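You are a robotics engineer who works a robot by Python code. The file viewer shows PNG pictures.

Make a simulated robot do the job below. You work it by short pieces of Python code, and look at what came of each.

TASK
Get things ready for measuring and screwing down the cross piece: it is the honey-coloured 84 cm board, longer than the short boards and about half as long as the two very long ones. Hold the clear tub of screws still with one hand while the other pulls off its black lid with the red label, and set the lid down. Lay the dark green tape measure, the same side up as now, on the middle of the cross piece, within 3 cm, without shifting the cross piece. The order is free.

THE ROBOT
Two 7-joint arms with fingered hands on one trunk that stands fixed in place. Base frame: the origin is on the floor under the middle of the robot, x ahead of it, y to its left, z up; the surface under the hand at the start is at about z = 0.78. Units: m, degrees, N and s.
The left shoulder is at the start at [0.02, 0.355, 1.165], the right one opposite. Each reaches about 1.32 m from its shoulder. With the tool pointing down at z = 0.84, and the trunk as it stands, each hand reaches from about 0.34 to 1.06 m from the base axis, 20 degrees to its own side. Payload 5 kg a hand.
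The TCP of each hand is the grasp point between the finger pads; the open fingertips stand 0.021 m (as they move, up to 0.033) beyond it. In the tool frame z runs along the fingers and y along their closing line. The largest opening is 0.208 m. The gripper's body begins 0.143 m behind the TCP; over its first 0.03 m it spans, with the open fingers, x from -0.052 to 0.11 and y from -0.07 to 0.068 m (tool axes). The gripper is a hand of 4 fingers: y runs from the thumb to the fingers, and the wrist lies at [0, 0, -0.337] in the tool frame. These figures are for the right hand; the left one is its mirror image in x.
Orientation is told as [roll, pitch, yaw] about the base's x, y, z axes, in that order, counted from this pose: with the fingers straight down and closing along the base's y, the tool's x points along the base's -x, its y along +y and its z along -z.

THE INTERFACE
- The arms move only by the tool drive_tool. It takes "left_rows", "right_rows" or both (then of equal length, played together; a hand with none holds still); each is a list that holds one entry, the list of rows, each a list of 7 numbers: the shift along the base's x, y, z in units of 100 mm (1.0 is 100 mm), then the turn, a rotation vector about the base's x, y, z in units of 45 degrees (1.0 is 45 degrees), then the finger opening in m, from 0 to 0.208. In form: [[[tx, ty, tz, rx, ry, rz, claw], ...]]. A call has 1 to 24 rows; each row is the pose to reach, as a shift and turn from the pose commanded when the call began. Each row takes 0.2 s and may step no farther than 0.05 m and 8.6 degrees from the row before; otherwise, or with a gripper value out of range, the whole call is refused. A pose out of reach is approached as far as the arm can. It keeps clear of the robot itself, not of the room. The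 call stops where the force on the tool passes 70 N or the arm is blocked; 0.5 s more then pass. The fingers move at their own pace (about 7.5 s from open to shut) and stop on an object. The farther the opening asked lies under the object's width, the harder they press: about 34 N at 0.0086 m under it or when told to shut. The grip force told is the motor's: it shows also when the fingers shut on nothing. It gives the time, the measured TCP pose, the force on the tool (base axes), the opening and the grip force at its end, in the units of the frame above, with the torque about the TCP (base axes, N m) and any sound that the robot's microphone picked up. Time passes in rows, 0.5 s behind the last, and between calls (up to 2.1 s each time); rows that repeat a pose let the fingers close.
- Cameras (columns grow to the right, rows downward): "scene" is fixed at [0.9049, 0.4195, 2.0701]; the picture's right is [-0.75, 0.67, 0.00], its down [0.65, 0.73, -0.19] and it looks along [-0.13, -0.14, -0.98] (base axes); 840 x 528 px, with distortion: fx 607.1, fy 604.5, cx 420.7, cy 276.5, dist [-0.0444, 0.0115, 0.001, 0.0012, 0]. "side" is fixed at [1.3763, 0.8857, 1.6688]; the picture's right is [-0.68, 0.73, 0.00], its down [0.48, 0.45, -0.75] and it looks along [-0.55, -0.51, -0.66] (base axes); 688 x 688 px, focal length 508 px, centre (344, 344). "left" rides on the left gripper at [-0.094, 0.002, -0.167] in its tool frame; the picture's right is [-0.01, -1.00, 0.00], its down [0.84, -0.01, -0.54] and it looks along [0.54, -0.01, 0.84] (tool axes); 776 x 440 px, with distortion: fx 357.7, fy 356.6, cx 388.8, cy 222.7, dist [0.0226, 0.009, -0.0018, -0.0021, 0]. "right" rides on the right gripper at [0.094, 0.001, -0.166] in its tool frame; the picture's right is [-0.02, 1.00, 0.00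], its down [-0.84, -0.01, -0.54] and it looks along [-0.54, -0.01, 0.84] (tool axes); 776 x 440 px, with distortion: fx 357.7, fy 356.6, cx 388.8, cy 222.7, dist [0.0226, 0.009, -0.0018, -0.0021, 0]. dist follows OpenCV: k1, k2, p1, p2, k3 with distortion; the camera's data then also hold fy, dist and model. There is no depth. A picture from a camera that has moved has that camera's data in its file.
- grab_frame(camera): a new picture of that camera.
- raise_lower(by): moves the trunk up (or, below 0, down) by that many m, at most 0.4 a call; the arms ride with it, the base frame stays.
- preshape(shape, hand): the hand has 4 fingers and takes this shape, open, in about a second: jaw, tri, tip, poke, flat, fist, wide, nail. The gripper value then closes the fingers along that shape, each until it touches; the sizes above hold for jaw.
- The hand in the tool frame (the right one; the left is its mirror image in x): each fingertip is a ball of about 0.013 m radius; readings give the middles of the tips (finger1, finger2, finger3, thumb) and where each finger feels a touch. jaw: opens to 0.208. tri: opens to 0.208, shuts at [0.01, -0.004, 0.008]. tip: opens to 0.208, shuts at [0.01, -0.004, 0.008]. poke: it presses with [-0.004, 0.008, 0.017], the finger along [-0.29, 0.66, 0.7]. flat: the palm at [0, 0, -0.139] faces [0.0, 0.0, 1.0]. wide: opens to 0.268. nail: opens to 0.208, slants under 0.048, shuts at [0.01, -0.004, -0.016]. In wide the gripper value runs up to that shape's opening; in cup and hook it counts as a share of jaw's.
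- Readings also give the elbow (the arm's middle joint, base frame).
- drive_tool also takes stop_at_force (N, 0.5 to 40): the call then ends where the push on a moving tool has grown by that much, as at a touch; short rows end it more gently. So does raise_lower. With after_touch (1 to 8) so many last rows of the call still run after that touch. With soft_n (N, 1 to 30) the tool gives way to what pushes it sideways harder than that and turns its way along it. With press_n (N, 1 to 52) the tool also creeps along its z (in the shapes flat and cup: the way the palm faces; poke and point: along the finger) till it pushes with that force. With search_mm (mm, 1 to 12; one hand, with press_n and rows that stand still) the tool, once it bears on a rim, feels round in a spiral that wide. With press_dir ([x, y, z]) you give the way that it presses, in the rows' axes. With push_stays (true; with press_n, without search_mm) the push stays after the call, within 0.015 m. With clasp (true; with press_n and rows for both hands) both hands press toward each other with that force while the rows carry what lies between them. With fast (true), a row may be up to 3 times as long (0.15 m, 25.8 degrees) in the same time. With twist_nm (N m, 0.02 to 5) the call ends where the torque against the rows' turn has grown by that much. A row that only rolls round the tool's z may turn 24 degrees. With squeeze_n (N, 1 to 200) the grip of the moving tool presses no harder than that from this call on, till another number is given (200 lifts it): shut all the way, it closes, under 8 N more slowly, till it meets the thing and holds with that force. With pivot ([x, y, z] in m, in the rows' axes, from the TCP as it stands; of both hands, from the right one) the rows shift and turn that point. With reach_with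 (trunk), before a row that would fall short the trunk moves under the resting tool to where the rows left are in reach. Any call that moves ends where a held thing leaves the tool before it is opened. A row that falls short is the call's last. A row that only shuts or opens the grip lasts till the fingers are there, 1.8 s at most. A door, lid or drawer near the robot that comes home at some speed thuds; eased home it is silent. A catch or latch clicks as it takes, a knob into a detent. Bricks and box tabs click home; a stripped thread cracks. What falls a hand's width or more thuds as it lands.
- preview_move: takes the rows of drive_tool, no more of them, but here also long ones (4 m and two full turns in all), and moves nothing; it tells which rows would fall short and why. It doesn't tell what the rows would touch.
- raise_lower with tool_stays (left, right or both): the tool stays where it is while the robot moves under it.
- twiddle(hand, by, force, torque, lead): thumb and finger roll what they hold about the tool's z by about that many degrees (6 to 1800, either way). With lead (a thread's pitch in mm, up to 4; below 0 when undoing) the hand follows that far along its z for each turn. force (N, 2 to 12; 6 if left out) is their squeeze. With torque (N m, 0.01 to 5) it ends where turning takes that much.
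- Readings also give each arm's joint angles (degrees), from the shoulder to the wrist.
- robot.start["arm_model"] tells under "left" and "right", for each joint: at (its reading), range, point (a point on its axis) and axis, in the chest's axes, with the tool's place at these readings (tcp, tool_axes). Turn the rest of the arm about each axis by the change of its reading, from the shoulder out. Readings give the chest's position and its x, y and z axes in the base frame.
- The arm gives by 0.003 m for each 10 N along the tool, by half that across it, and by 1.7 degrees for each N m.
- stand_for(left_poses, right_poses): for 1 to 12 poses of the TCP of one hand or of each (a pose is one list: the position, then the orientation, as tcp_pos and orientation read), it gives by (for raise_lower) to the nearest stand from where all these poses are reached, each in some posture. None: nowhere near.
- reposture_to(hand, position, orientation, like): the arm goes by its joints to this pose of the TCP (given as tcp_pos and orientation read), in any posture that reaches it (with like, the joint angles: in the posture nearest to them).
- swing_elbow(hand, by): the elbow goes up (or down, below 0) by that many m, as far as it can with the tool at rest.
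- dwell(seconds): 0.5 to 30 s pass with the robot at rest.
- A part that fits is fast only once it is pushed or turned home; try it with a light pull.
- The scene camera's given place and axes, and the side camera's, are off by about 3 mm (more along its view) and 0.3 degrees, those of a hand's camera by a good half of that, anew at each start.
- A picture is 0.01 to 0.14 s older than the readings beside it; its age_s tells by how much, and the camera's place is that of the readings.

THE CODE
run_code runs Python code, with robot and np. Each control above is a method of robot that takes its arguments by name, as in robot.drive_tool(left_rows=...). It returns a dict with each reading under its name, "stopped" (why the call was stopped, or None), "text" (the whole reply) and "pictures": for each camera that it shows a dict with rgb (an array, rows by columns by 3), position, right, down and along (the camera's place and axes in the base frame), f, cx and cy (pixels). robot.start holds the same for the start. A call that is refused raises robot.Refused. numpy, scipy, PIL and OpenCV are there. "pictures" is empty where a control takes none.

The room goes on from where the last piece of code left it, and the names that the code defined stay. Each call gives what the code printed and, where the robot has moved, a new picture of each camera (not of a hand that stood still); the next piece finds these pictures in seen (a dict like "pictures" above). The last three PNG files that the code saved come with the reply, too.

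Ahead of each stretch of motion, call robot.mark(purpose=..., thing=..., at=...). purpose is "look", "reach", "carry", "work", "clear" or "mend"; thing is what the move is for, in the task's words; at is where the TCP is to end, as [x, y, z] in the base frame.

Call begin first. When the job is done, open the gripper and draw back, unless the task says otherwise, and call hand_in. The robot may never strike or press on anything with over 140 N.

Request:
begin()

```text
The code runs in /workdir/runs/start0.
time: 0.0
left_tcp_pos: [0.6766, 0.3046, 1.0807]
left_orientation: [0.0, 0.0, 2.5]
left_ft_force: [-0.2, 0.5, -0.7]
left_moment: [0.01, 0.01, -0.03]
left_gripper_width: 0.2079
left_finger_force: 0.0
left_shape: jaw
left_fingertips: [[-0.0296, 0.1173, 0.0084], [0.0296, 0.1174, 0.0074], [0.0283, -0.1169, 0.0081], [-0.0281, -0.117, 0.008]]
left_joint angles: [109.3, 42.0, -87.4, 97.2, -73.6, 103.3, -30.0]
left_elbow: [0.404, 0.6686, 1.3017]
right_tcp_pos: [0.7485, -0.2153, 1.1069]
right_orientation: [0.0, -0.1, 2.5]
right_ft_force: [0.9, -0.5, -1.0]
right_moment: [-0.02, 0.01, 0.03]
right_gripper_width: 0.2079
right_finger_force: 0.0
right_shape: jaw
right_fingertips: [[0.0297, 0.1161, 0.0093], [-0.0289, 0.1158, 0.0086], [-0.0292, -0.1157, 0.0085], [0.0292, -0.1174, 0.0079]]
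right_joint angles: [99.9, 27.2, -72.3, 81.4, -84.2, 113.0, 144.4]
right_elbow: [0.4806, -0.5543, 1.2569]
trunk travel left (down, up): [-0.543, 0.078]
chest position: [0.0003, -0.0003, 1.1644]
chest axes: [[1.0, 0.0, -0.0019], [0.0, 1.0, 0.0], [0.0019, 0.0, 1.0]]
at 0 s; pictures: scene, right, left, side
```

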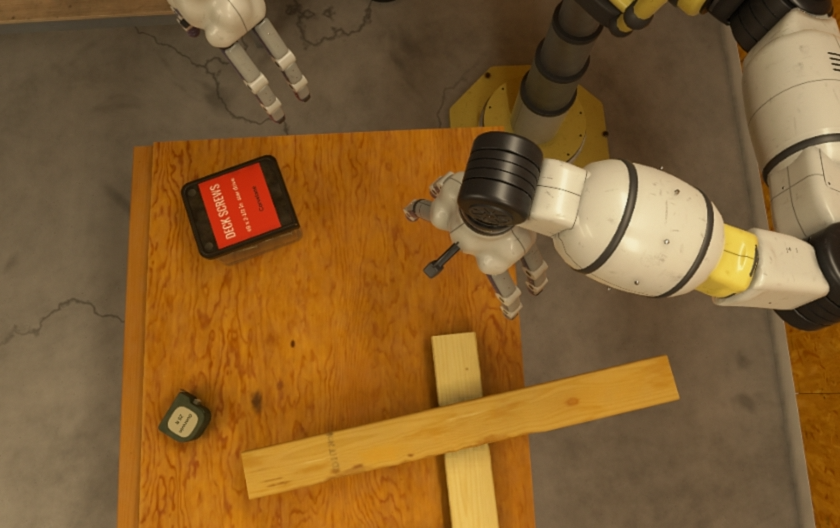

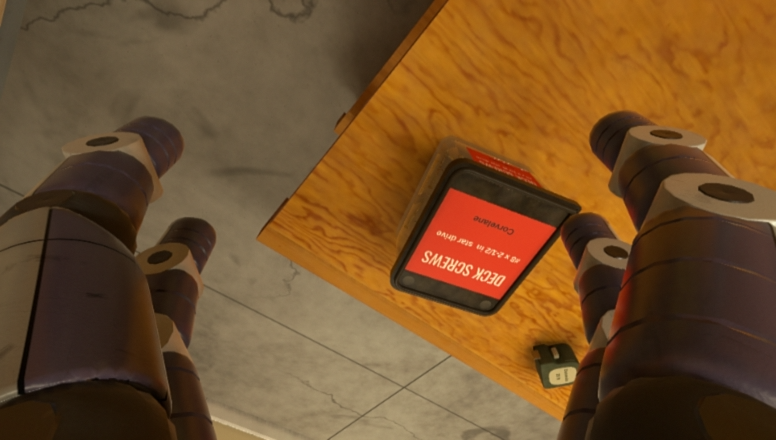

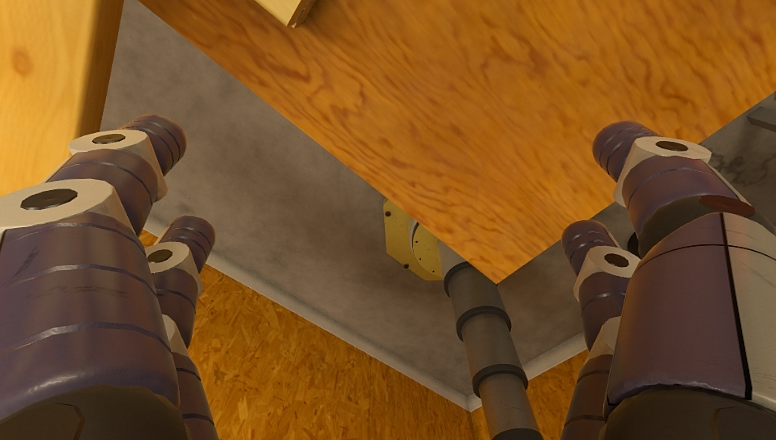

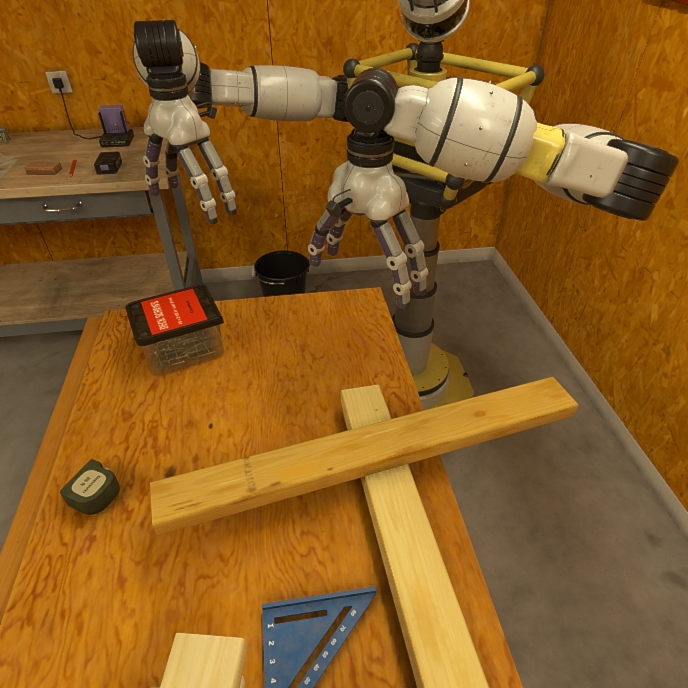

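```python
import cv2, json
from PIL import Image
S = robot.start
print(S.keys())
P0 = S['pictures']
for k,v in P0.items():
    print(k, {kk:(vv if kk!='rgb' else vv.shape) for kk,vv in v.items()})
print(json.dumps(S['arm_model'], default=lambda x: np.array(x).tolist()))
def crop(pic, box, scale, name, grid=20):
    x0,y0,x1,y1 = box
    im = np.ascontiguousarray(pic['rgb'][y0:y1, x0:x1])
    im = cv2.resize(im, None, fx=scale, fy=scale, interpolation=cv2.INTER_CUBIC)
    if grid:
        for x in range((x0//grid+1)*grid, x1, grid):
            X=int((x-x0+0.5)*scale); cv2.line(im,(X,0),(X,10),(0,255,255),1); cv2.putText(im,str(x),(X-12,22),cv2.FONT_HERSHEY_SIMPLEX,0.4,(0,255,255),1)
        for y in range((y0//grid+1)*grid, y1, grid):
            Y=int((y-y0+0.5)*scale); cv2.line(im,(0,Y),(10,Y),(0,255,255),1); cv2.putText(im,str(y),(12,Y+4),cv2.FONT_HERSHEY_SIMPLEX,0.4,(0,255,255),1)
    Image.fromarray(im).save(name)
crop(P0['scene'],(165,135,325,285),6,'a.png')
crop(P0['side'],(110,270,240,390),7,'b.png')
crop(P0['right'],(370,120,600,335),4,'c.png')
```

```text
dict_keys(['stopped', 'text', 'time', 'left_tcp_pos', 'left_orientation', 'left_ft_force', 'left_moment', 'left_gripper_width', 'left_finger_force', 'left_shape', 'left_fingertips', 'left_joint angles', 'left_elbow', 'right_tcp_pos', 'right_orientation', 'right_ft_force', 'right_moment', 'right_gripper_width', 'right_finger_force', 'right_shape', 'right_fingertips', 'right_joint angles', 'right_elbow', 'trunk travel left (down, up)', 'chest position', 'chest axes', 'pictures', 'arm_model'])
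scene {'position': array([0.9049, 0.4195, 2.0701]), 'right': array([-0.7468,  0.665 ,  0.    ]), 'down': array([ 0.6528,  0.7331, -0.191 ]), 'along': array([-0.127 , -0.1426, -0.9816]), 'f': 607.1, 'cx': 420.7, 'cy': 276.5, 'fy': 604.5, 'dist': array([-0.0444,  0.0115,  0.001 ,  0.0012,  0.    ]), 'model': 'radial', 'age_s': 0.068, 'rgb': (528, 840, 3)}
right {'position': array([ 0.6558, -0.2178,  1.273 ]), 'right': array([-0.0276,  0.9996,  0.001 ]), 'down': array([0.8427, 0.0226, 0.538 ]), 'along': array([ 0.5378,  0.0157, -0.8429]), 'f': 357.7, 'cx': 388.8, 'cy': 222.7, 'fy': 356.6, 'dist': array([ 0.0226,  0.009 , -0.0018, -0.0021,  0.    ]), 'model': 'radial', 'age_s': 0.094, 'rgb': (440, 776, 3)}
left {'position': array([0.7682, 0.3097, 1.247 ]), 'right': array([ 5.850e-02, -9.983e-01,  4.000e-04]), 'down': array([-0.8418, -0.049 ,  0.5376]), 'along': array([-0.5366, -0.0319, -0.8432]), 'f': 357.7, 'cx': 388.8, 'cy': 222.7, 'fy': 356.6, 'dist': array([ 0.0226,  0.009 , -0.0018, -0.0021,  0.    ]), 'model': 'radial', 'age_s': 0.083, 'rgb': (440, 776, 3)}
side {'position': array([1.3763, 0.8857, 1.6688]), 'right': array([-0.6785,  0.7346,  0.    ]), 'down': array([ 0.4849,  0.4478, -0.7512]), 'along': array([-0.5518, -0.5097, -0.66  ]), 'f': 508.3, 'cx': 344.0, 'cy': 344.0, 'age_s': 0.092, 'rgb': (688, 688, 3)}
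{"left": {"at": [109.3, 42.02, -87.43, 97.22, -73.57, 103.25, -30.02], "range": [[-66.0, 170.0], [-23.0, 147.0], [-147.0, 147.0], [2.0, 144.0], [-164.0, 164.0], [-115.0, 115.0], [-172.0, 172.0]], "point": [[0.02, 0.2686, 0.0], [0.02, 0.3553, 0.0], [0.1272, 0.4576, 0.0375], [0.4003, 0.6688, 0.1349], [0.5078, 0.5665, 0.1799], [0.6752, 0.3041, 0.2535], [0.6753, 0.3041, 0.1985]], "axis": [[0.0, -1.0, 0.0], [-0.3305, 0.0, 0.9438], [-0.7012, -0.6693, -0.2455], [0.3585, -0.0333, -0.9329], [-0.5232, 0.8205, -0.2303], [0.8429, 0.538, 0.0015], [-0.0019, 0.0001, 1.0]], "slides": [false, false, false, false, false, false, false], "tcp": [0.6758, 0.3041, -0.0836], "tool_axes": [[-0.999, -0.0441, -0.0019], [-0.0441, 0.999, -0.0002], [0.0019, -0.0001, -1.0]]}, "right": {"at": [99.88, 27.16, -72.34, 81.43, -84.15, 113.01, 144.35], "range": [[-66.0, 170.0], [-23.0, 147.0], [-147.0, 147.0], [2.0, 144.0], [-164.0, 164.0], [-115.0, 115.0], [-172.0, 172.0]], "point": [[0.02, -0.2686, 0.0], [0.02, -0.3553, 0.0], [0.1541, -0.4251, 0.0233], [0.4807, -0.5564, 0.0917], [0.5865, -0.4619, 0.1542], [0.7474, -0.2155, 0.2797], [0.7475, -0.2155, 0.2247]], "axis": [[0.0, -1.0, 0.0], [0.1716, 0.0, -0.9852], [0.8766, -0.4564, 0.1527], [-0.2999, -0.2699, 0.915], [0.5028, 0.7704, 0.3921], [-0.837, 0.5471, -0.0016], [0.002, 0.0001, -1.0]], "slides": [false, false, false, false, false, false, false], "tcp": [0.7481, -0.2155, -0.0575], "tool_axes": [[-0.9991, -0.0432, -0.002], [-0.0432, 0.9991, 0.0], [0.002, 0.0001, -1.0]]}}
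at 0 s; pictures: a.png, b.png, c.png
```

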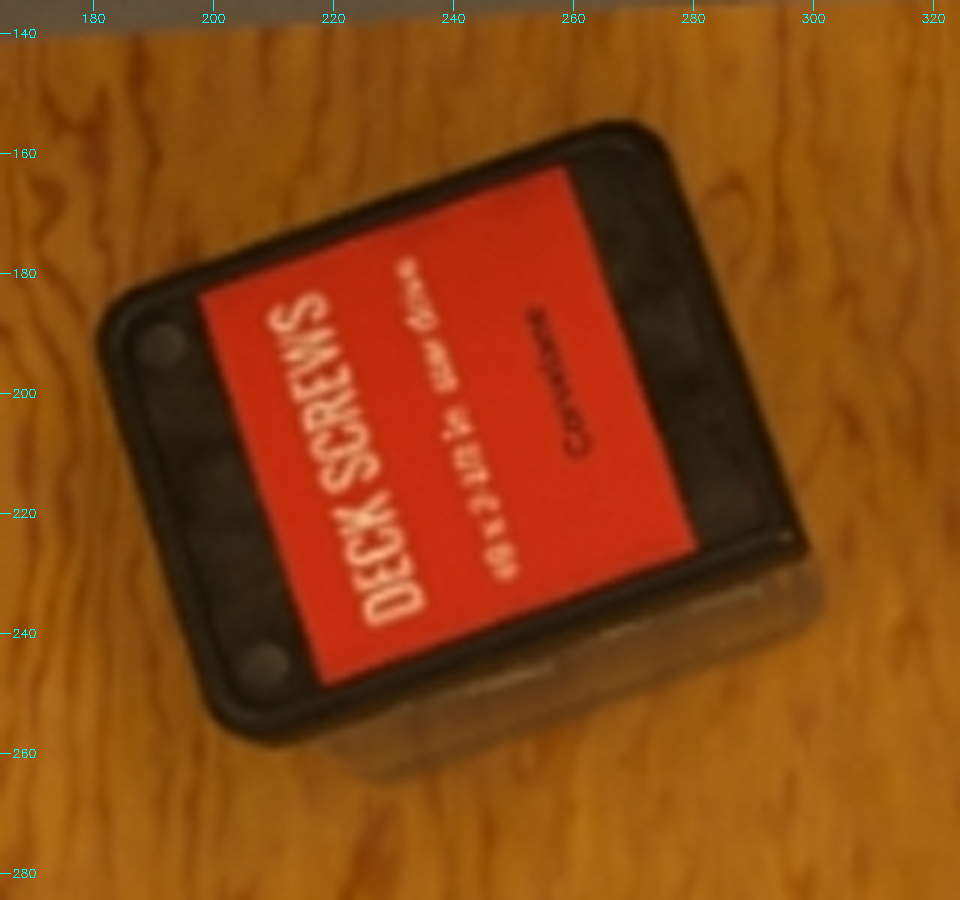

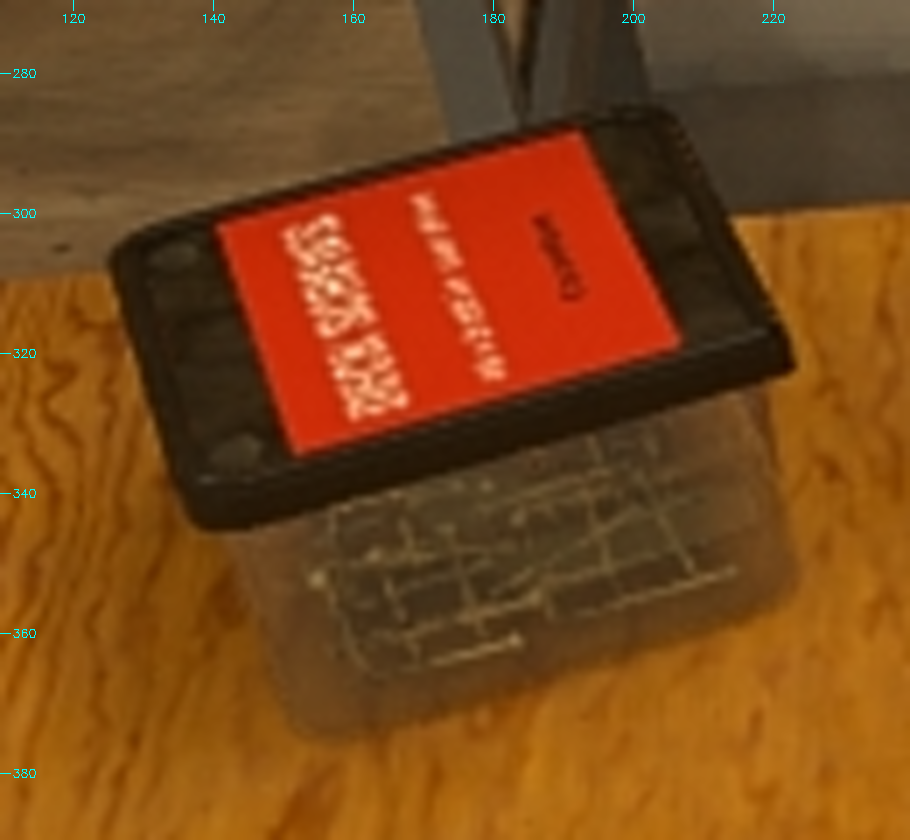

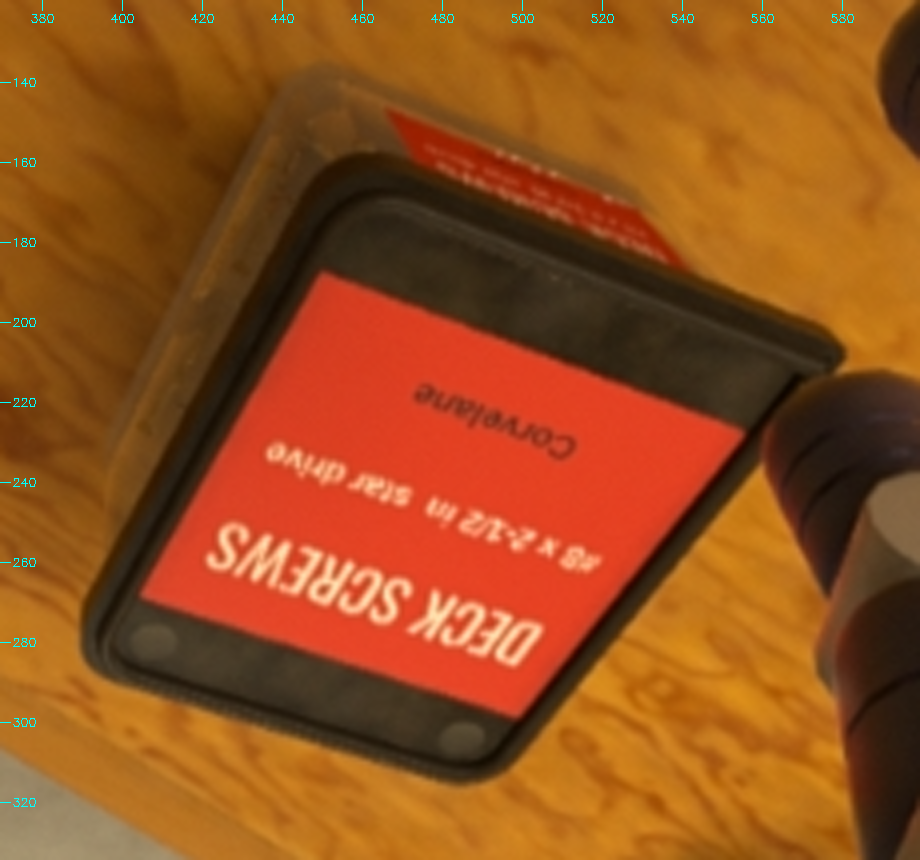

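```python
def K(p): return np.array([[p['f'],0,p['cx']],[0,p.get('fy',p['f']),p['cy']],[0,0,1.]])
def D(p): return np.array(p.get('dist',np.zeros(5)),float)
def Rm(p): return np.stack([p['right'],p['down'],p['along']],1)
def ray(p,uv):
    n = cv2.undistortPoints(np.array([[uv]],float),K(p),D(p))[0,0]
    d = Rm(p)@np.array([n[0],n[1],1.]); return np.array(p['position'],float), d/np.linalg.norm(d)
def onz(p,uv,z):
    o,d = ray(p,uv); return o+d*(z-o[2])/d[2]
def proj(p,X):
    X=np.atleast_2d(np.array(X,float)); c=(X-p['position'])@Rm(p)
    return cv2.projectPoints(c,np.zeros(3),np.zeros(3),K(p),D(p))[0][:,0]
def tri(obs):
    A=np.zeros((3,3));b=np.zeros(3)
    for p,uv in obs:
        o,d=ray(p,uv);M=np.eye(3)-np.outer(d,d);A+=M;b+=M@o
    X=np.linalg.solve(A,b)
    return X,[np.round(proj(p,X)[0]-uv,1).tolist() for p,uv in obs]
def un(box,s,xy): return (box[0]+xy[0]/s-0.5, box[1]+xy[1]/s-0.5)
np.set_printoptions(precision=4,suppress=True)
sc=lambda xy:un((165,135),6,xy); sd=lambda xy:un((110,270),7,xy); rt=lambda xy:un((370,120),4,xy)
lab=[]
for a,b,c in [((198,297),(214,226),(139,597)),((564,165),(582,129),(322,269)),((698,547),(682,344),(745,432)),((324,686),(295,456),(515,719))]:
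    X,e=tri([(P0['scene'],sc(a)),(P0['side'],sd(b)),(P0['right'],rt(c))]);print(X,e);lab.append(X)
lab=np.array(lab);print(lab.mean(0))
for a,b,c in [((160,345),(175,253),(153,640)),((263,667),(236,450),(461,739))]:
    X,e=tri([(P0['scene'],sc(a)),(P0['side'],sd(b)),(P0['right'],rt(c))]);print(X,e)
# table knots
print(tri([(P0['scene'],(256,401)),(P0['side'],(169,471))]))
crop(P0['scene'],(145,375,225,455),11,'a.png',10)
crop(P0['side'],(50,445,130,525),11,'b.png',10)
crop(P0['right'],(515,325,595,405),11,'c.png',10)
```

```text
[ 0.9653 -0.1915  0.9047] [[1.1, 1.5], [0.5, -0.5], [-2.4, 1.2]]
[ 0.8415 -0.1448  0.9055] [[1.5, 1.0], [0.0, -0.5], [-2.5, 1.6]]
[ 0.893  -0.0092  0.9069] [[1.1, 0.9], [0.4, -0.7], [-2.5, 1.3]]
[ 1.016  -0.0553  0.9059] [[1.1, 1.0], [0.2, -0.5], [-1.8, 0.8]]
[ 0.9289 -0.1002  0.9058]
[ 0.9843 -0.1859  0.9054] [[1.6, 1.2], [0.3, -0.4], [-2.5, 1.6]]
[ 1.0271 -0.0732  0.9056] [[1.5, 1.3], [0.3, -0.7], [-2.3, 1.1]]
(array([1.1711, 0.2029, 0.7809]), [[0.8, -0.0], [-0.9, 0.0]])
at 0 s; pictures: a.png, b.png, c.png
```

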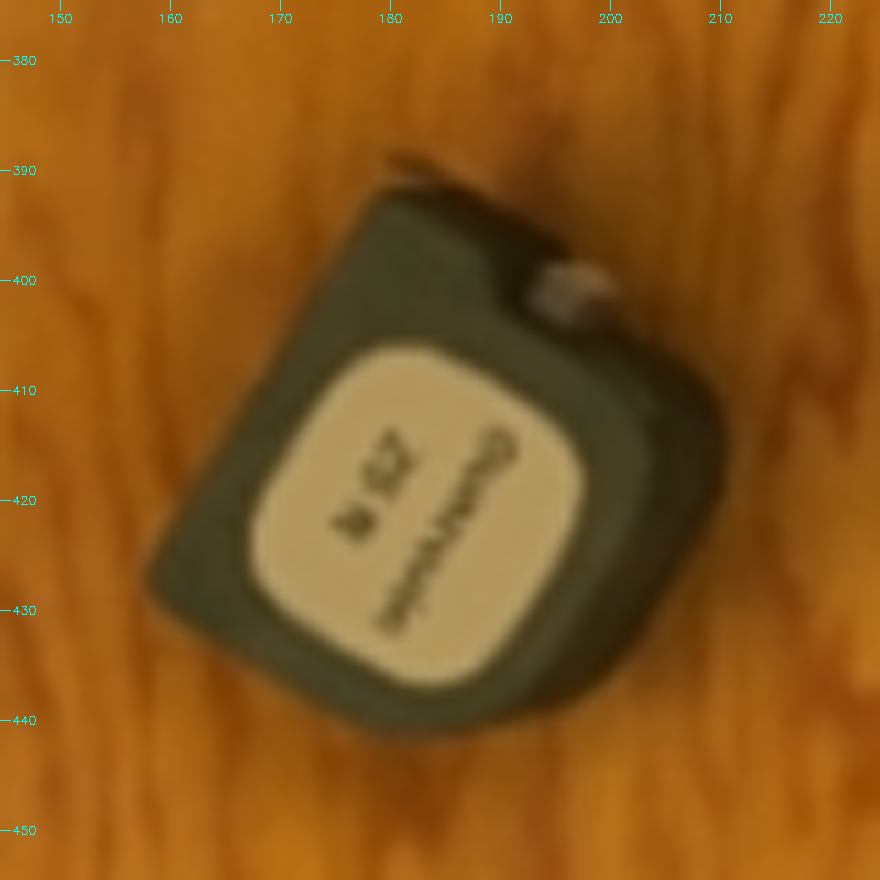

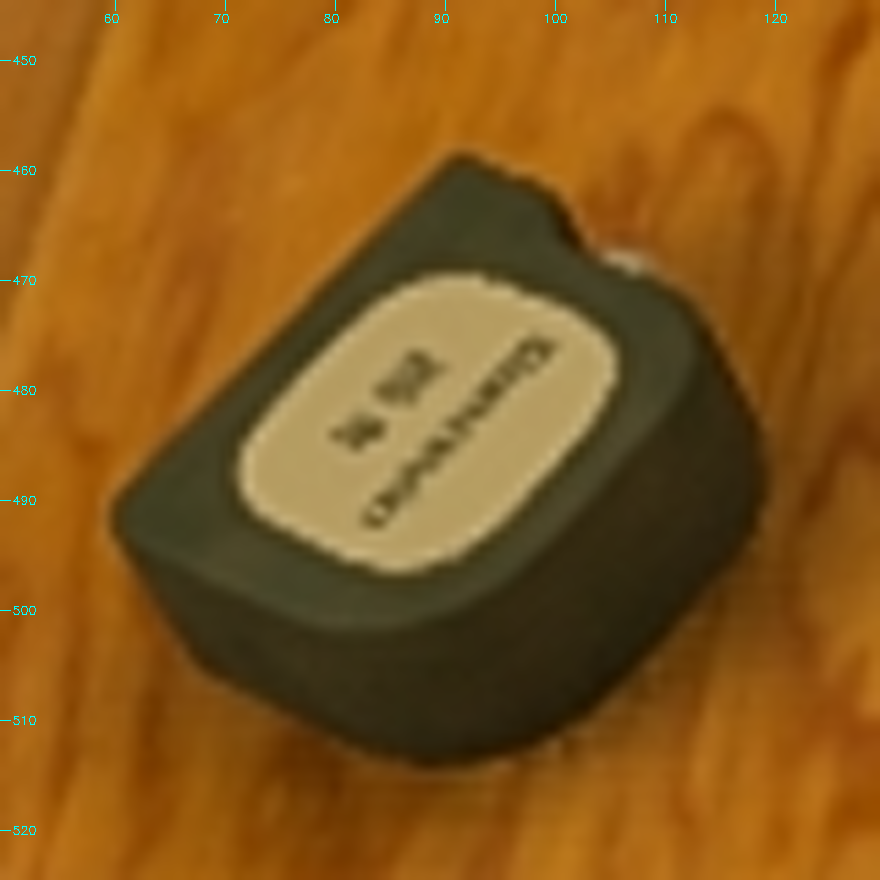

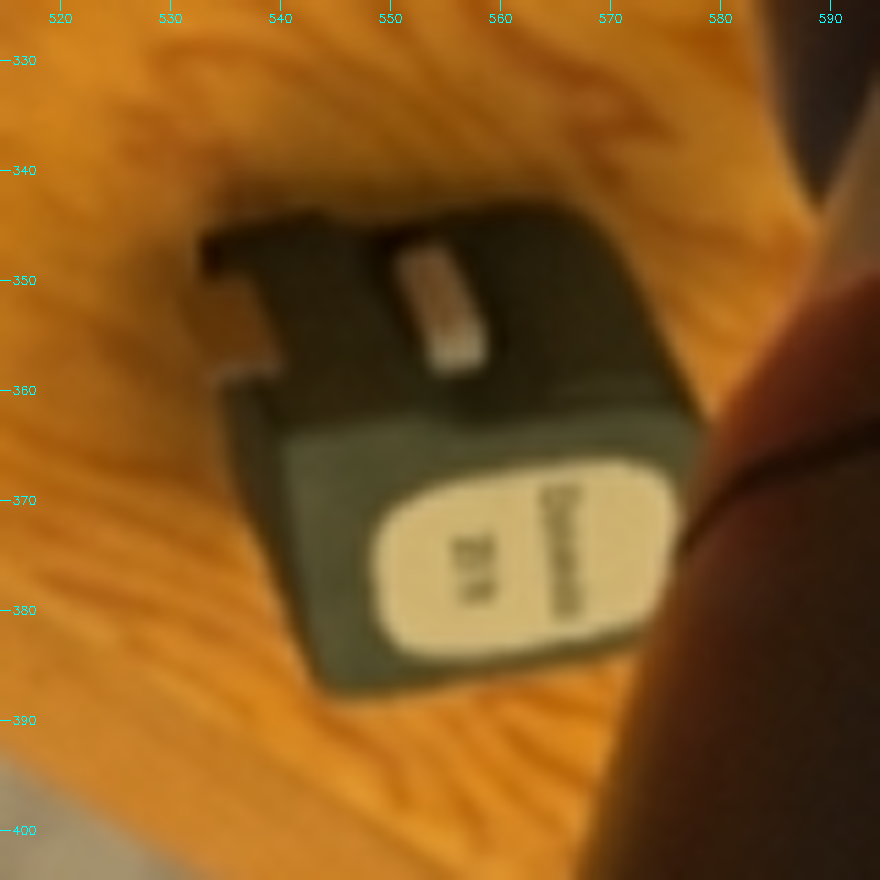

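```python
sc2=lambda xy:un((145,375),11,xy); sd2=lambda xy:un((50,445),11,xy); rt2=lambda xy:un((515,325),11,xy)
for a,b,c in [((417,515),(428,423),(528,560)),((143,590),(108,512),(320,697)),((385,190),(460,152),(280,437))]:
    print(tri([(P0['scene'],sc2(a)),(P0['side'],sd2(b)),(P0['right'],rt2(c))]), tri([(P0['scene'],sc2(a)),(P0['side'],sd2(b))]))
def ortho(p,xr,yr,z,res,step=0.05):
    # picture: up = +x, left = +y
    xs=np.arange(xr[1],xr[0],-res); ys=np.arange(yr[1],yr[0],-res)
    Xg,Yg=np.meshgrid(xs,ys,indexing='ij')
    pts=np.stack([Xg.ravel(),Yg.ravel(),np.full(Xg.size,z)],1)
    c=(pts-p['position'])@Rm(p); x=c[:,0]/c[:,2]; y=c[:,1]/c[:,2]; k=D(p); r2=x*x+y*y
    rad=1+k[0]*r2+k[1]*r2**2+k[4]*r2**3
    xd=x*rad+2*k[2]*x*y+k[3]*(r2+2*x*x); yd=y*rad+k[2]*(r2+2*y*y)+2*k[3]*x*y
    u=(p['f']*xd+p['cx']); v=(p.get('fy',p['f'])*yd+p['cy']); u[c[:,2]<=0]=-10
    im=cv2.remap(p['rgb'],u.reshape(Xg.shape).astype(np.float32),v.reshape(Xg.shape).astype(np.float32),cv2.INTER_CUBIC)
    ov=im.copy()
    for x in np.arange(np.ceil(xr[0]/step)*step,xr[1],step):
        r=int(round((xr[1]-x)/res)); cv2.line(ov,(0,r),(im.shape[1],r),(0,255,255),1)
    for y in np.arange(np.ceil(yr[0]/step)*step,yr[1],step):
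        cc=int(round((yr[1]-y)/res)); cv2.line(ov,(cc,0),(cc,im.shape[0]),(0,255,255),1)
    im=cv2.addWeighted(im,0.75,ov,0.25,0)
    for x in np.arange(np.ceil(xr[0]/step)*step,xr[1],step):
        r=int(round((xr[1]-x)/res)); cv2.putText(im,'%.2f'%x,(2,r-2),cv2.FONT_HERSHEY_SIMPLEX,0.4,(255,255,255),1)
    for y in np.arange(np.ceil(yr[0]/step)*step,yr[1],step):
        cc=int(round((yr[1]-y)/res)); cv2.putText(im,'%.2f'%y,(cc+2,12),cv2.FONT_HERSHEY_SIMPLEX,0.4,(255,255,255),1)
    return im
Image.fromarray(ortho(P0['side'],(0.2,1.7),(-0.5,1.1),0.78,0.0016,0.1)).save('a.png')
crop(P0['scene'],(220,320,700,528),3,'b.png',20)
crop(P0['side'],(130,360,600,550),3,'c.png',20)
```

```text
(array([1.299 , 0.1476, 0.8277]), [[2.0, 1.6], [0.0, -1.2], [-2.0, 0.5]]) (array([1.301 , 0.1417, 0.8196]), [[0.9, -0.1], [-1.1, 0.0]])
(array([1.3456, 0.1232, 0.8257]), [[1.9, 1.0], [-0.3, -0.7], [-1.4, 0.6]]) (array([1.3473, 0.119 , 0.8207]), [[1.0, -0.1], [-1.1, 0.0]])
(array([1.268 , 0.0959, 0.8256]), [[1.8, 1.3], [-0.1, -0.9], [-1.7, 0.5]]) (array([1.2695, 0.0907, 0.8191]), [[0.9, -0.1], [-1.0, -0.0]])
at 0 s; pictures: a.png, b.png, c.png
```

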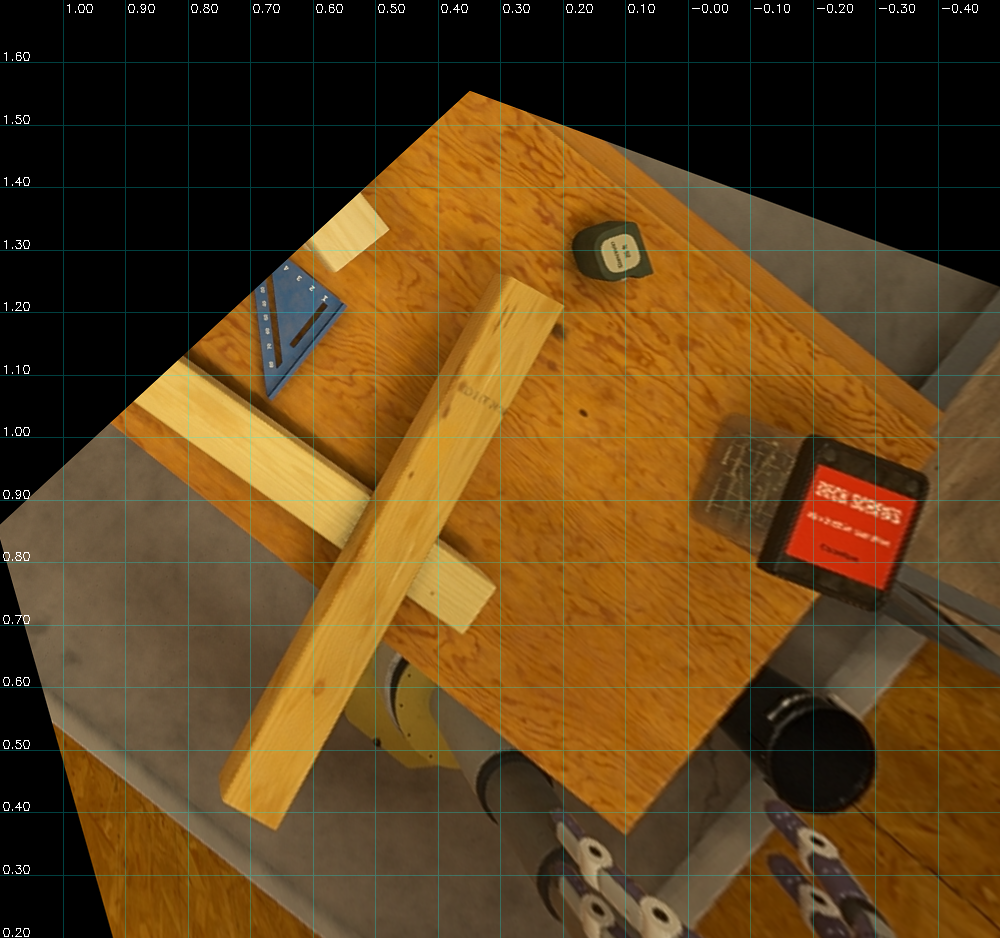

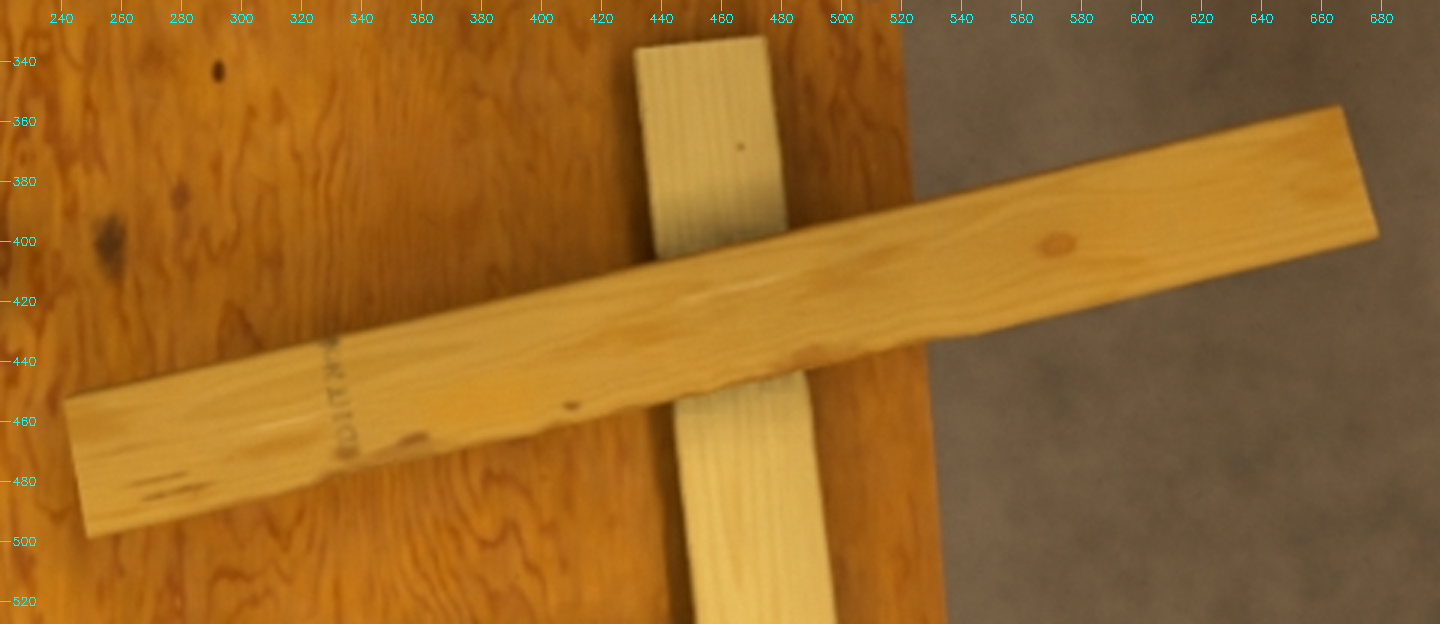

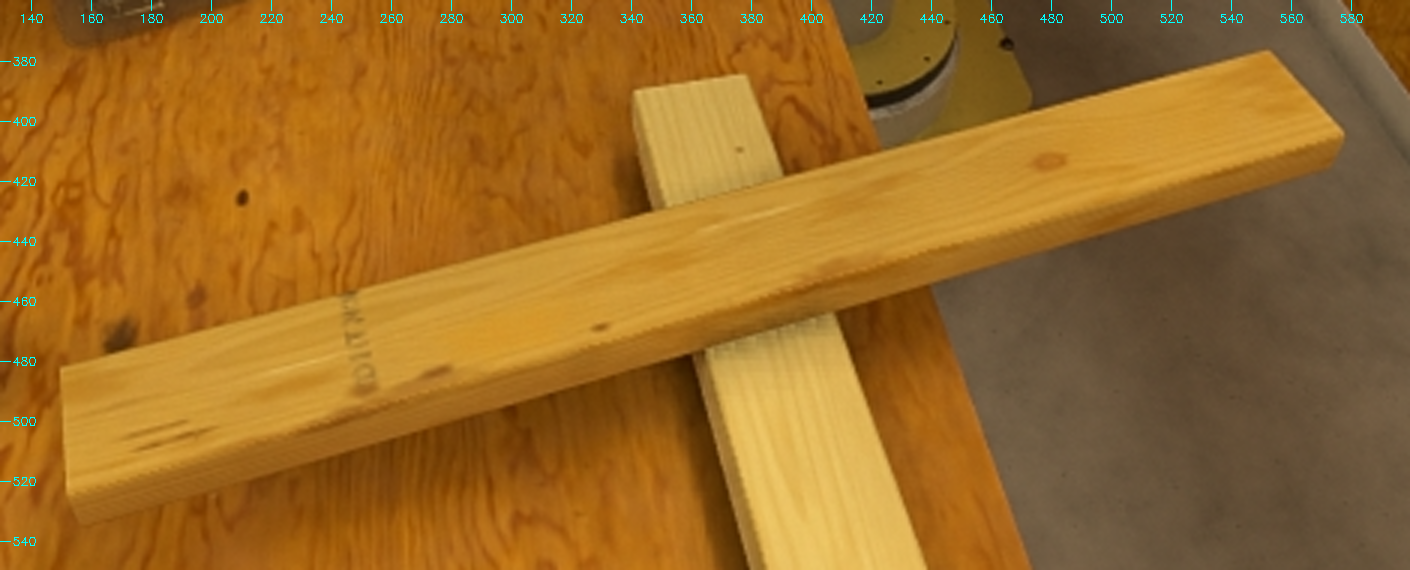

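```python
sc3=lambda xy:un((220,320),3,xy); sd3=lambda xy:un((130,360),3,xy)
cp=[]
for a,b in [((64,399),(60,367)),((88,539),(68,493)),((1380,236),(1343,130)),((1340,103),(1269,50))]:
    X,e=tri([(P0['scene'],sc3(a)),(P0['side'],sd3(b))]);print(X,e);cp.append(X)
cp=np.array(cp);print('mid',cp.mean(0),np.linalg.norm(cp[0]-cp[3]),np.linalg.norm(cp[1]-cp[2]),np.linalg.norm(cp[0]-cp[1]))
for a,b in [((218,71),(242,198)),((634,48),(633,91)),((766,37),(745,74)),((740,147),(739,150))]:
    print(tri([(P0['scene'],sc3(a)),(P0['side'],sd3(b))]))
print([m for m in dir(robot) if not m.startswith('_')])
for pitch in [0,-15,-30,-45]:
    for yaw in [19]:
        for h in ['left','right']:
            try:
                r=robot.stand_for(**{h+'_poses':[[1.30,0.143,0.805,0,pitch,yaw]]}); print(h,pitch,r['text'])
            except Exception as e: print(e)
```

```text
[1.2318 0.2763 0.8844] [[1.1, -0.1], [-1.2, 0.0]]
[1.273  0.3529 0.8864] [[1.3, -0.1], [-1.5, 0.1]]
[0.5394 0.7582 0.8922] [[1.3, 0.4], [-1.2, 0.1]]
[0.4946 0.684  0.8858] [[1.8, 0.5], [-1.7, 0.2]]
mid [0.8847 0.5178 0.8872] 0.8424181826593056 0.8382143151745887 0.08702203789727725
(array([1.0378, 0.158 , 0.7711]), [[0.9, -0.0], [-0.9, -0.0]])
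(array([0.8103, 0.3483, 0.8476]), [[1.5, 0.1], [-1.3, 0.0]])
(array([0.7407, 0.4005, 0.8494]), [[0.5, 0.1], [-0.5, 0.0]])
(array([0.8022, 0.4442, 0.8492]), [[1.3, 0.2], [-1.2, 0.0]])
['Refused', 'start']
left 0 by: None
right 0 by: None
left -15 by: None
right -15 by: None
left -30 by: None
right -30 by: None
left -45 by: None
right -45 by: None
at 0 s; pictures: scene, side
```

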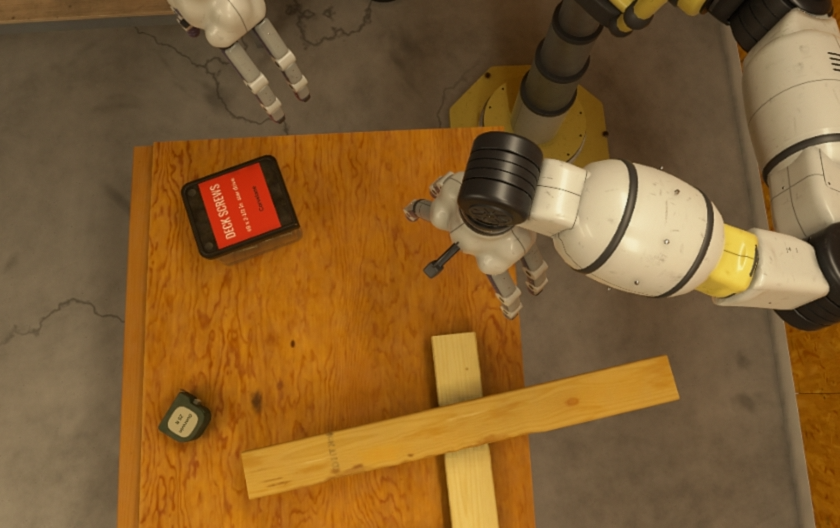

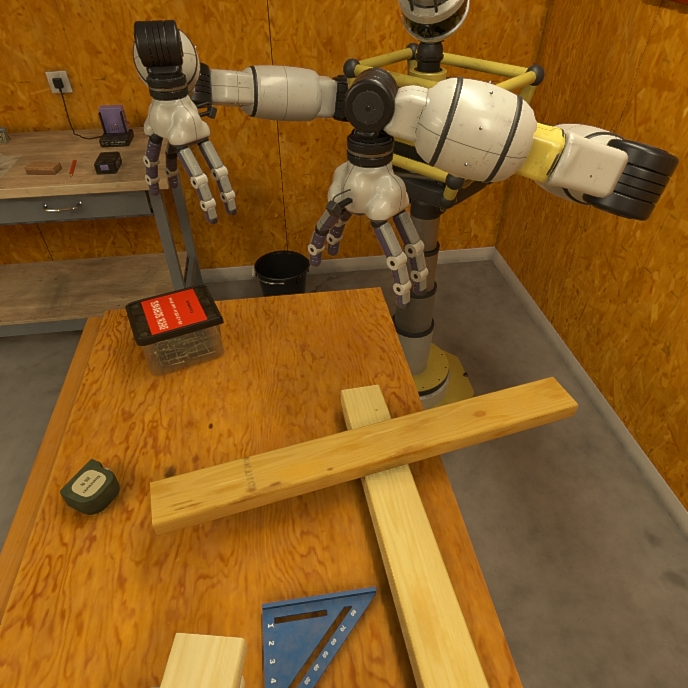

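```python
from scipy.spatial.transform import Rotation as Ro
R0=np.array([[-1,0,0],[0,1,0],[0,0,-1.]])
def o2R(o): return Ro.from_euler('xyz',o,degrees=True).as_matrix()@R0
def R2o(R): return Ro.from_matrix(R@R0.T).as_euler('xyz',degrees=True)
AM=S['arm_model']
for h in ['left','right']:
    p=np.array(AM[h]['point']); print(h,np.linalg.norm(p[3]-p[1]),np.linalg.norm(p[5]-p[3]))
def fk(h,q,chest=np.array([0,0,1.1644])):
    m=AM[h]; pts=np.array(m['point']); ax=np.array(m['axis']); R=np.eye(3); t=np.zeros(3); out=[]
    for i in range(7):
        out.append(R@pts[i]+t)
        Ri=Ro.from_rotvec(ax[i]/np.linalg.norm(ax[i])*np.radians(q[i]-m['at'][i])).as_matrix()
        t=t+R@(pts[i]-Ri@pts[i]); R=R@Ri
    return R@np.array(m['tcp'])+t+chest, R@np.array(m['tool_axes']).T, np.array(out)+chest
for e in [2,5,10,15,20,25,30,40]:
    q=list(AM['left']['at']);q[3]=e; _,_,o=fk('left',q); print(e,np.linalg.norm(o[5]-o[1]))
for pitch in [-50,-55,-60,-65,-70,-75,-80]:
    for yaw in [-10,5,19]:
        r=robot.stand_for(left_poses=[[1.30,0.143,0.805,0,pitch,yaw]]); print(pitch,yaw,r['text'])
```

```text
left 0.5109876221592847 0.4718496158735323
right 0.5109741578592796 0.4718958571549447
2 0.9811624805834325
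5 0.9823268956665053
10 0.9827736948249781
15 0.9813526971613994
20 0.9780666205570027
25 0.9729217504385305
30 0.965927928455238
40 0.9464504641346417
-50 -10 by: None
-50 5 by: None
-50 19 by: None
-55 -10 by: None
-55 5 by: None
-55 19 by: None
-60 -10 by: None
-60 5 by: None
-60 19 by: None
-65 -10 by: None
-65 5 by: None
-65 19 by: None
-70 -10 by: -0.5
-70 5 by: None
-70 19 by: None
-75 -10 by: -0.5
-75 5 by: -0.5
-75 19 by: None
-80 -10 by: -0.5
-80 5 by: -0.5
-80 19 by: None
at 0 s; pictures: scene, side
```

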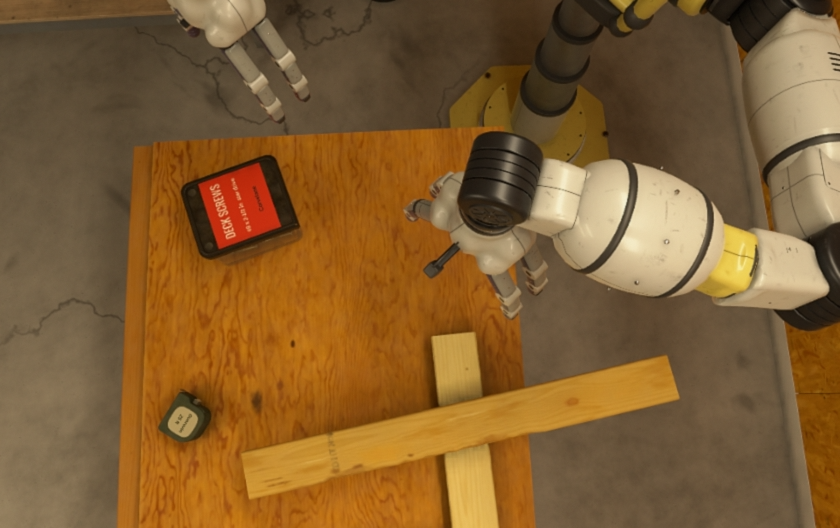

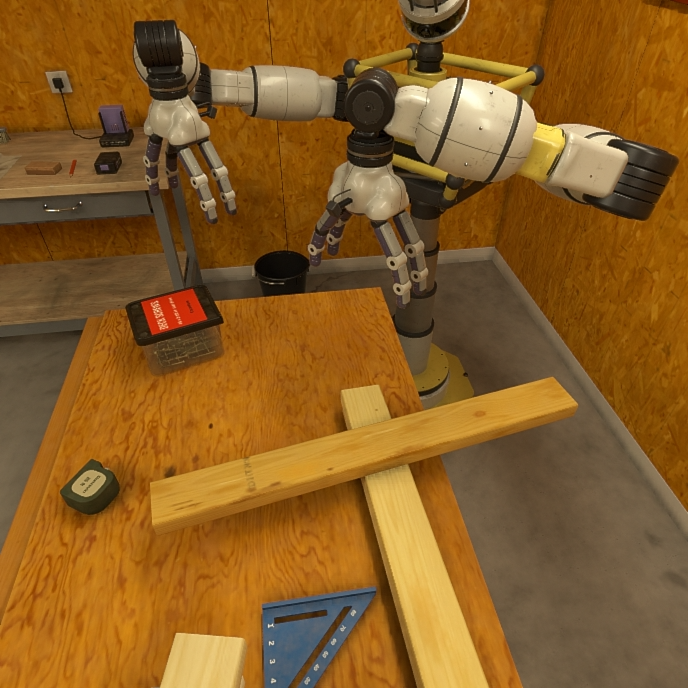

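```python
import time
def pose_from_wrist(w,o):
    return list(np.array(w)+o2R(o)[:,2]*0.337)+list(o)
t=time.time()
r=robot.stand_for(left_poses=[[1.30,0.143,0.805,0,-70,-10]]);print({k:v for k,v in r.items() if k!='pictures'})
for z in [1.2,1.1,1.0,0.95,0.9,0.8,0.7,0.6]:
    out=[]
    for x in [0.94,0.96,0.98,0.99,1.0,1.01,1.02,1.04,1.06,1.1,1.15]:
        r=robot.stand_for(left_poses=[pose_from_wrist([x,0.355,z],[0,-60,0])]); out.append((x,r['by']))
    print(z,out)
print(time.time()-t)
```

```text
{'stopped': None, 'text': 'by: -0.5', 'by': -0.5}
1.2 [(0.94, 0.0), (0.96, None), (0.98, None), (0.99, None), (1.0, None), (1.01, None), (1.02, None), (1.04, None), (1.06, None), (1.1, None), (1.15, None)]
1.1 [(0.94, 0.0), (0.96, None), (0.98, None), (0.99, None), (1.0, None), (1.01, None), (1.02, None), (1.04, None), (1.06, None), (1.1, None), (1.15, None)]
1.0 [(0.94, -0.3), (0.96, -0.3), (0.98, -0.4), (0.99, None), (1.0, None), (1.01, None), (1.02, None), (1.04, None), (1.06, None), (1.1, None), (1.15, None)]
0.95 [(0.94, -0.4), (0.96, -0.5), (0.98, -0.5), (0.99, -0.5), (1.0, -0.5), (1.01, None), (1.02, None), (1.04, None), (1.06, None), (1.1, None), (1.15, None)]
0.9 [(0.94, -0.5), (0.96, -0.5), (0.98, -0.5), (0.99, -0.5), (1.0, -0.5), (1.01, -0.5), (1.02, -0.5), (1.04, None), (1.06, None), (1.1, None), (1.15, None)]
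0.8 [(0.94, -0.5), (0.96, -0.5), (0.98, -0.5), (0.99, -0.5), (1.0, -0.5), (1.01, -0.5), (1.02, -0.5), (1.04, -0.5), (1.06, None), (1.1, None), (1.15, None)]
0.7 [(0.94, -0.5), (0.96, -0.5), (0.98, -0.5), (0.99, -0.5), (1.0, -0.5), (1.01, -0.5), (1.02, -0.5), (1.04, -0.5), (1.06, None), (1.1, None), (1.15, None)]
0.6 [(0.94, -0.5), (0.96, -0.5), (0.98, -0.5), (0.99, -0.5), (1.0, -0.5), (1.01, -0.5), (1.02, -0.5), (1.04, -0.5), (1.06, None), (1.1, None), (1.15, None)]
10.245640277862549
at 0 s; pictures: scene, side
```

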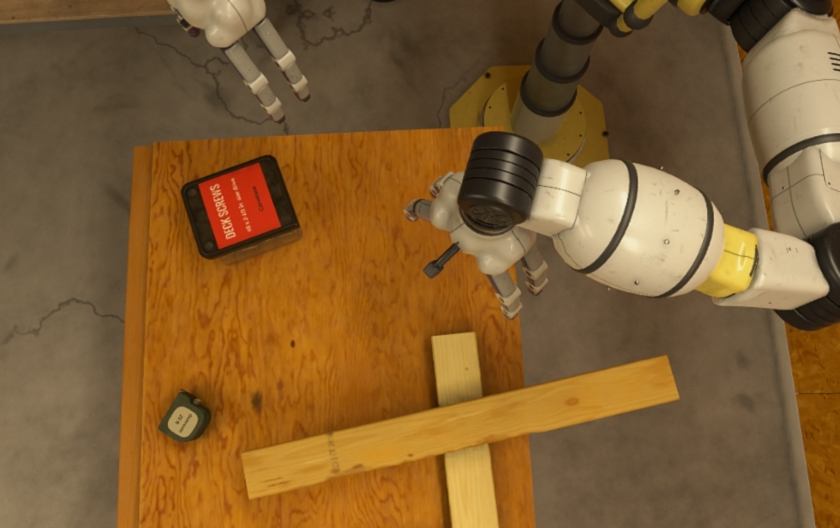

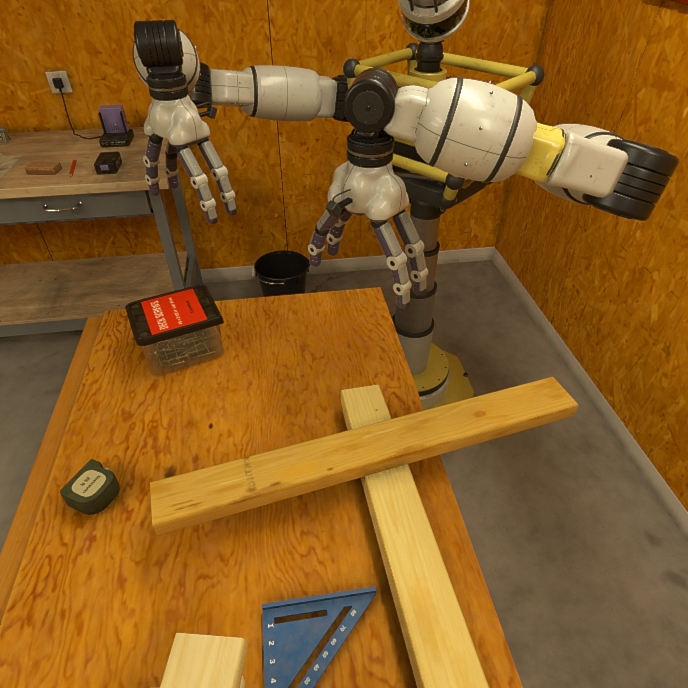

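```python
crop(P0['side'],(290,50,470,320),4,'a.png',20)
crop(P0['side'],(115,10,265,235),5,'b.png',20)
crop(P0['scene'],(390,120,570,330),5,'c.png',20)
```

```text
at 0 s; pictures: a.png, b.png, c.png
```

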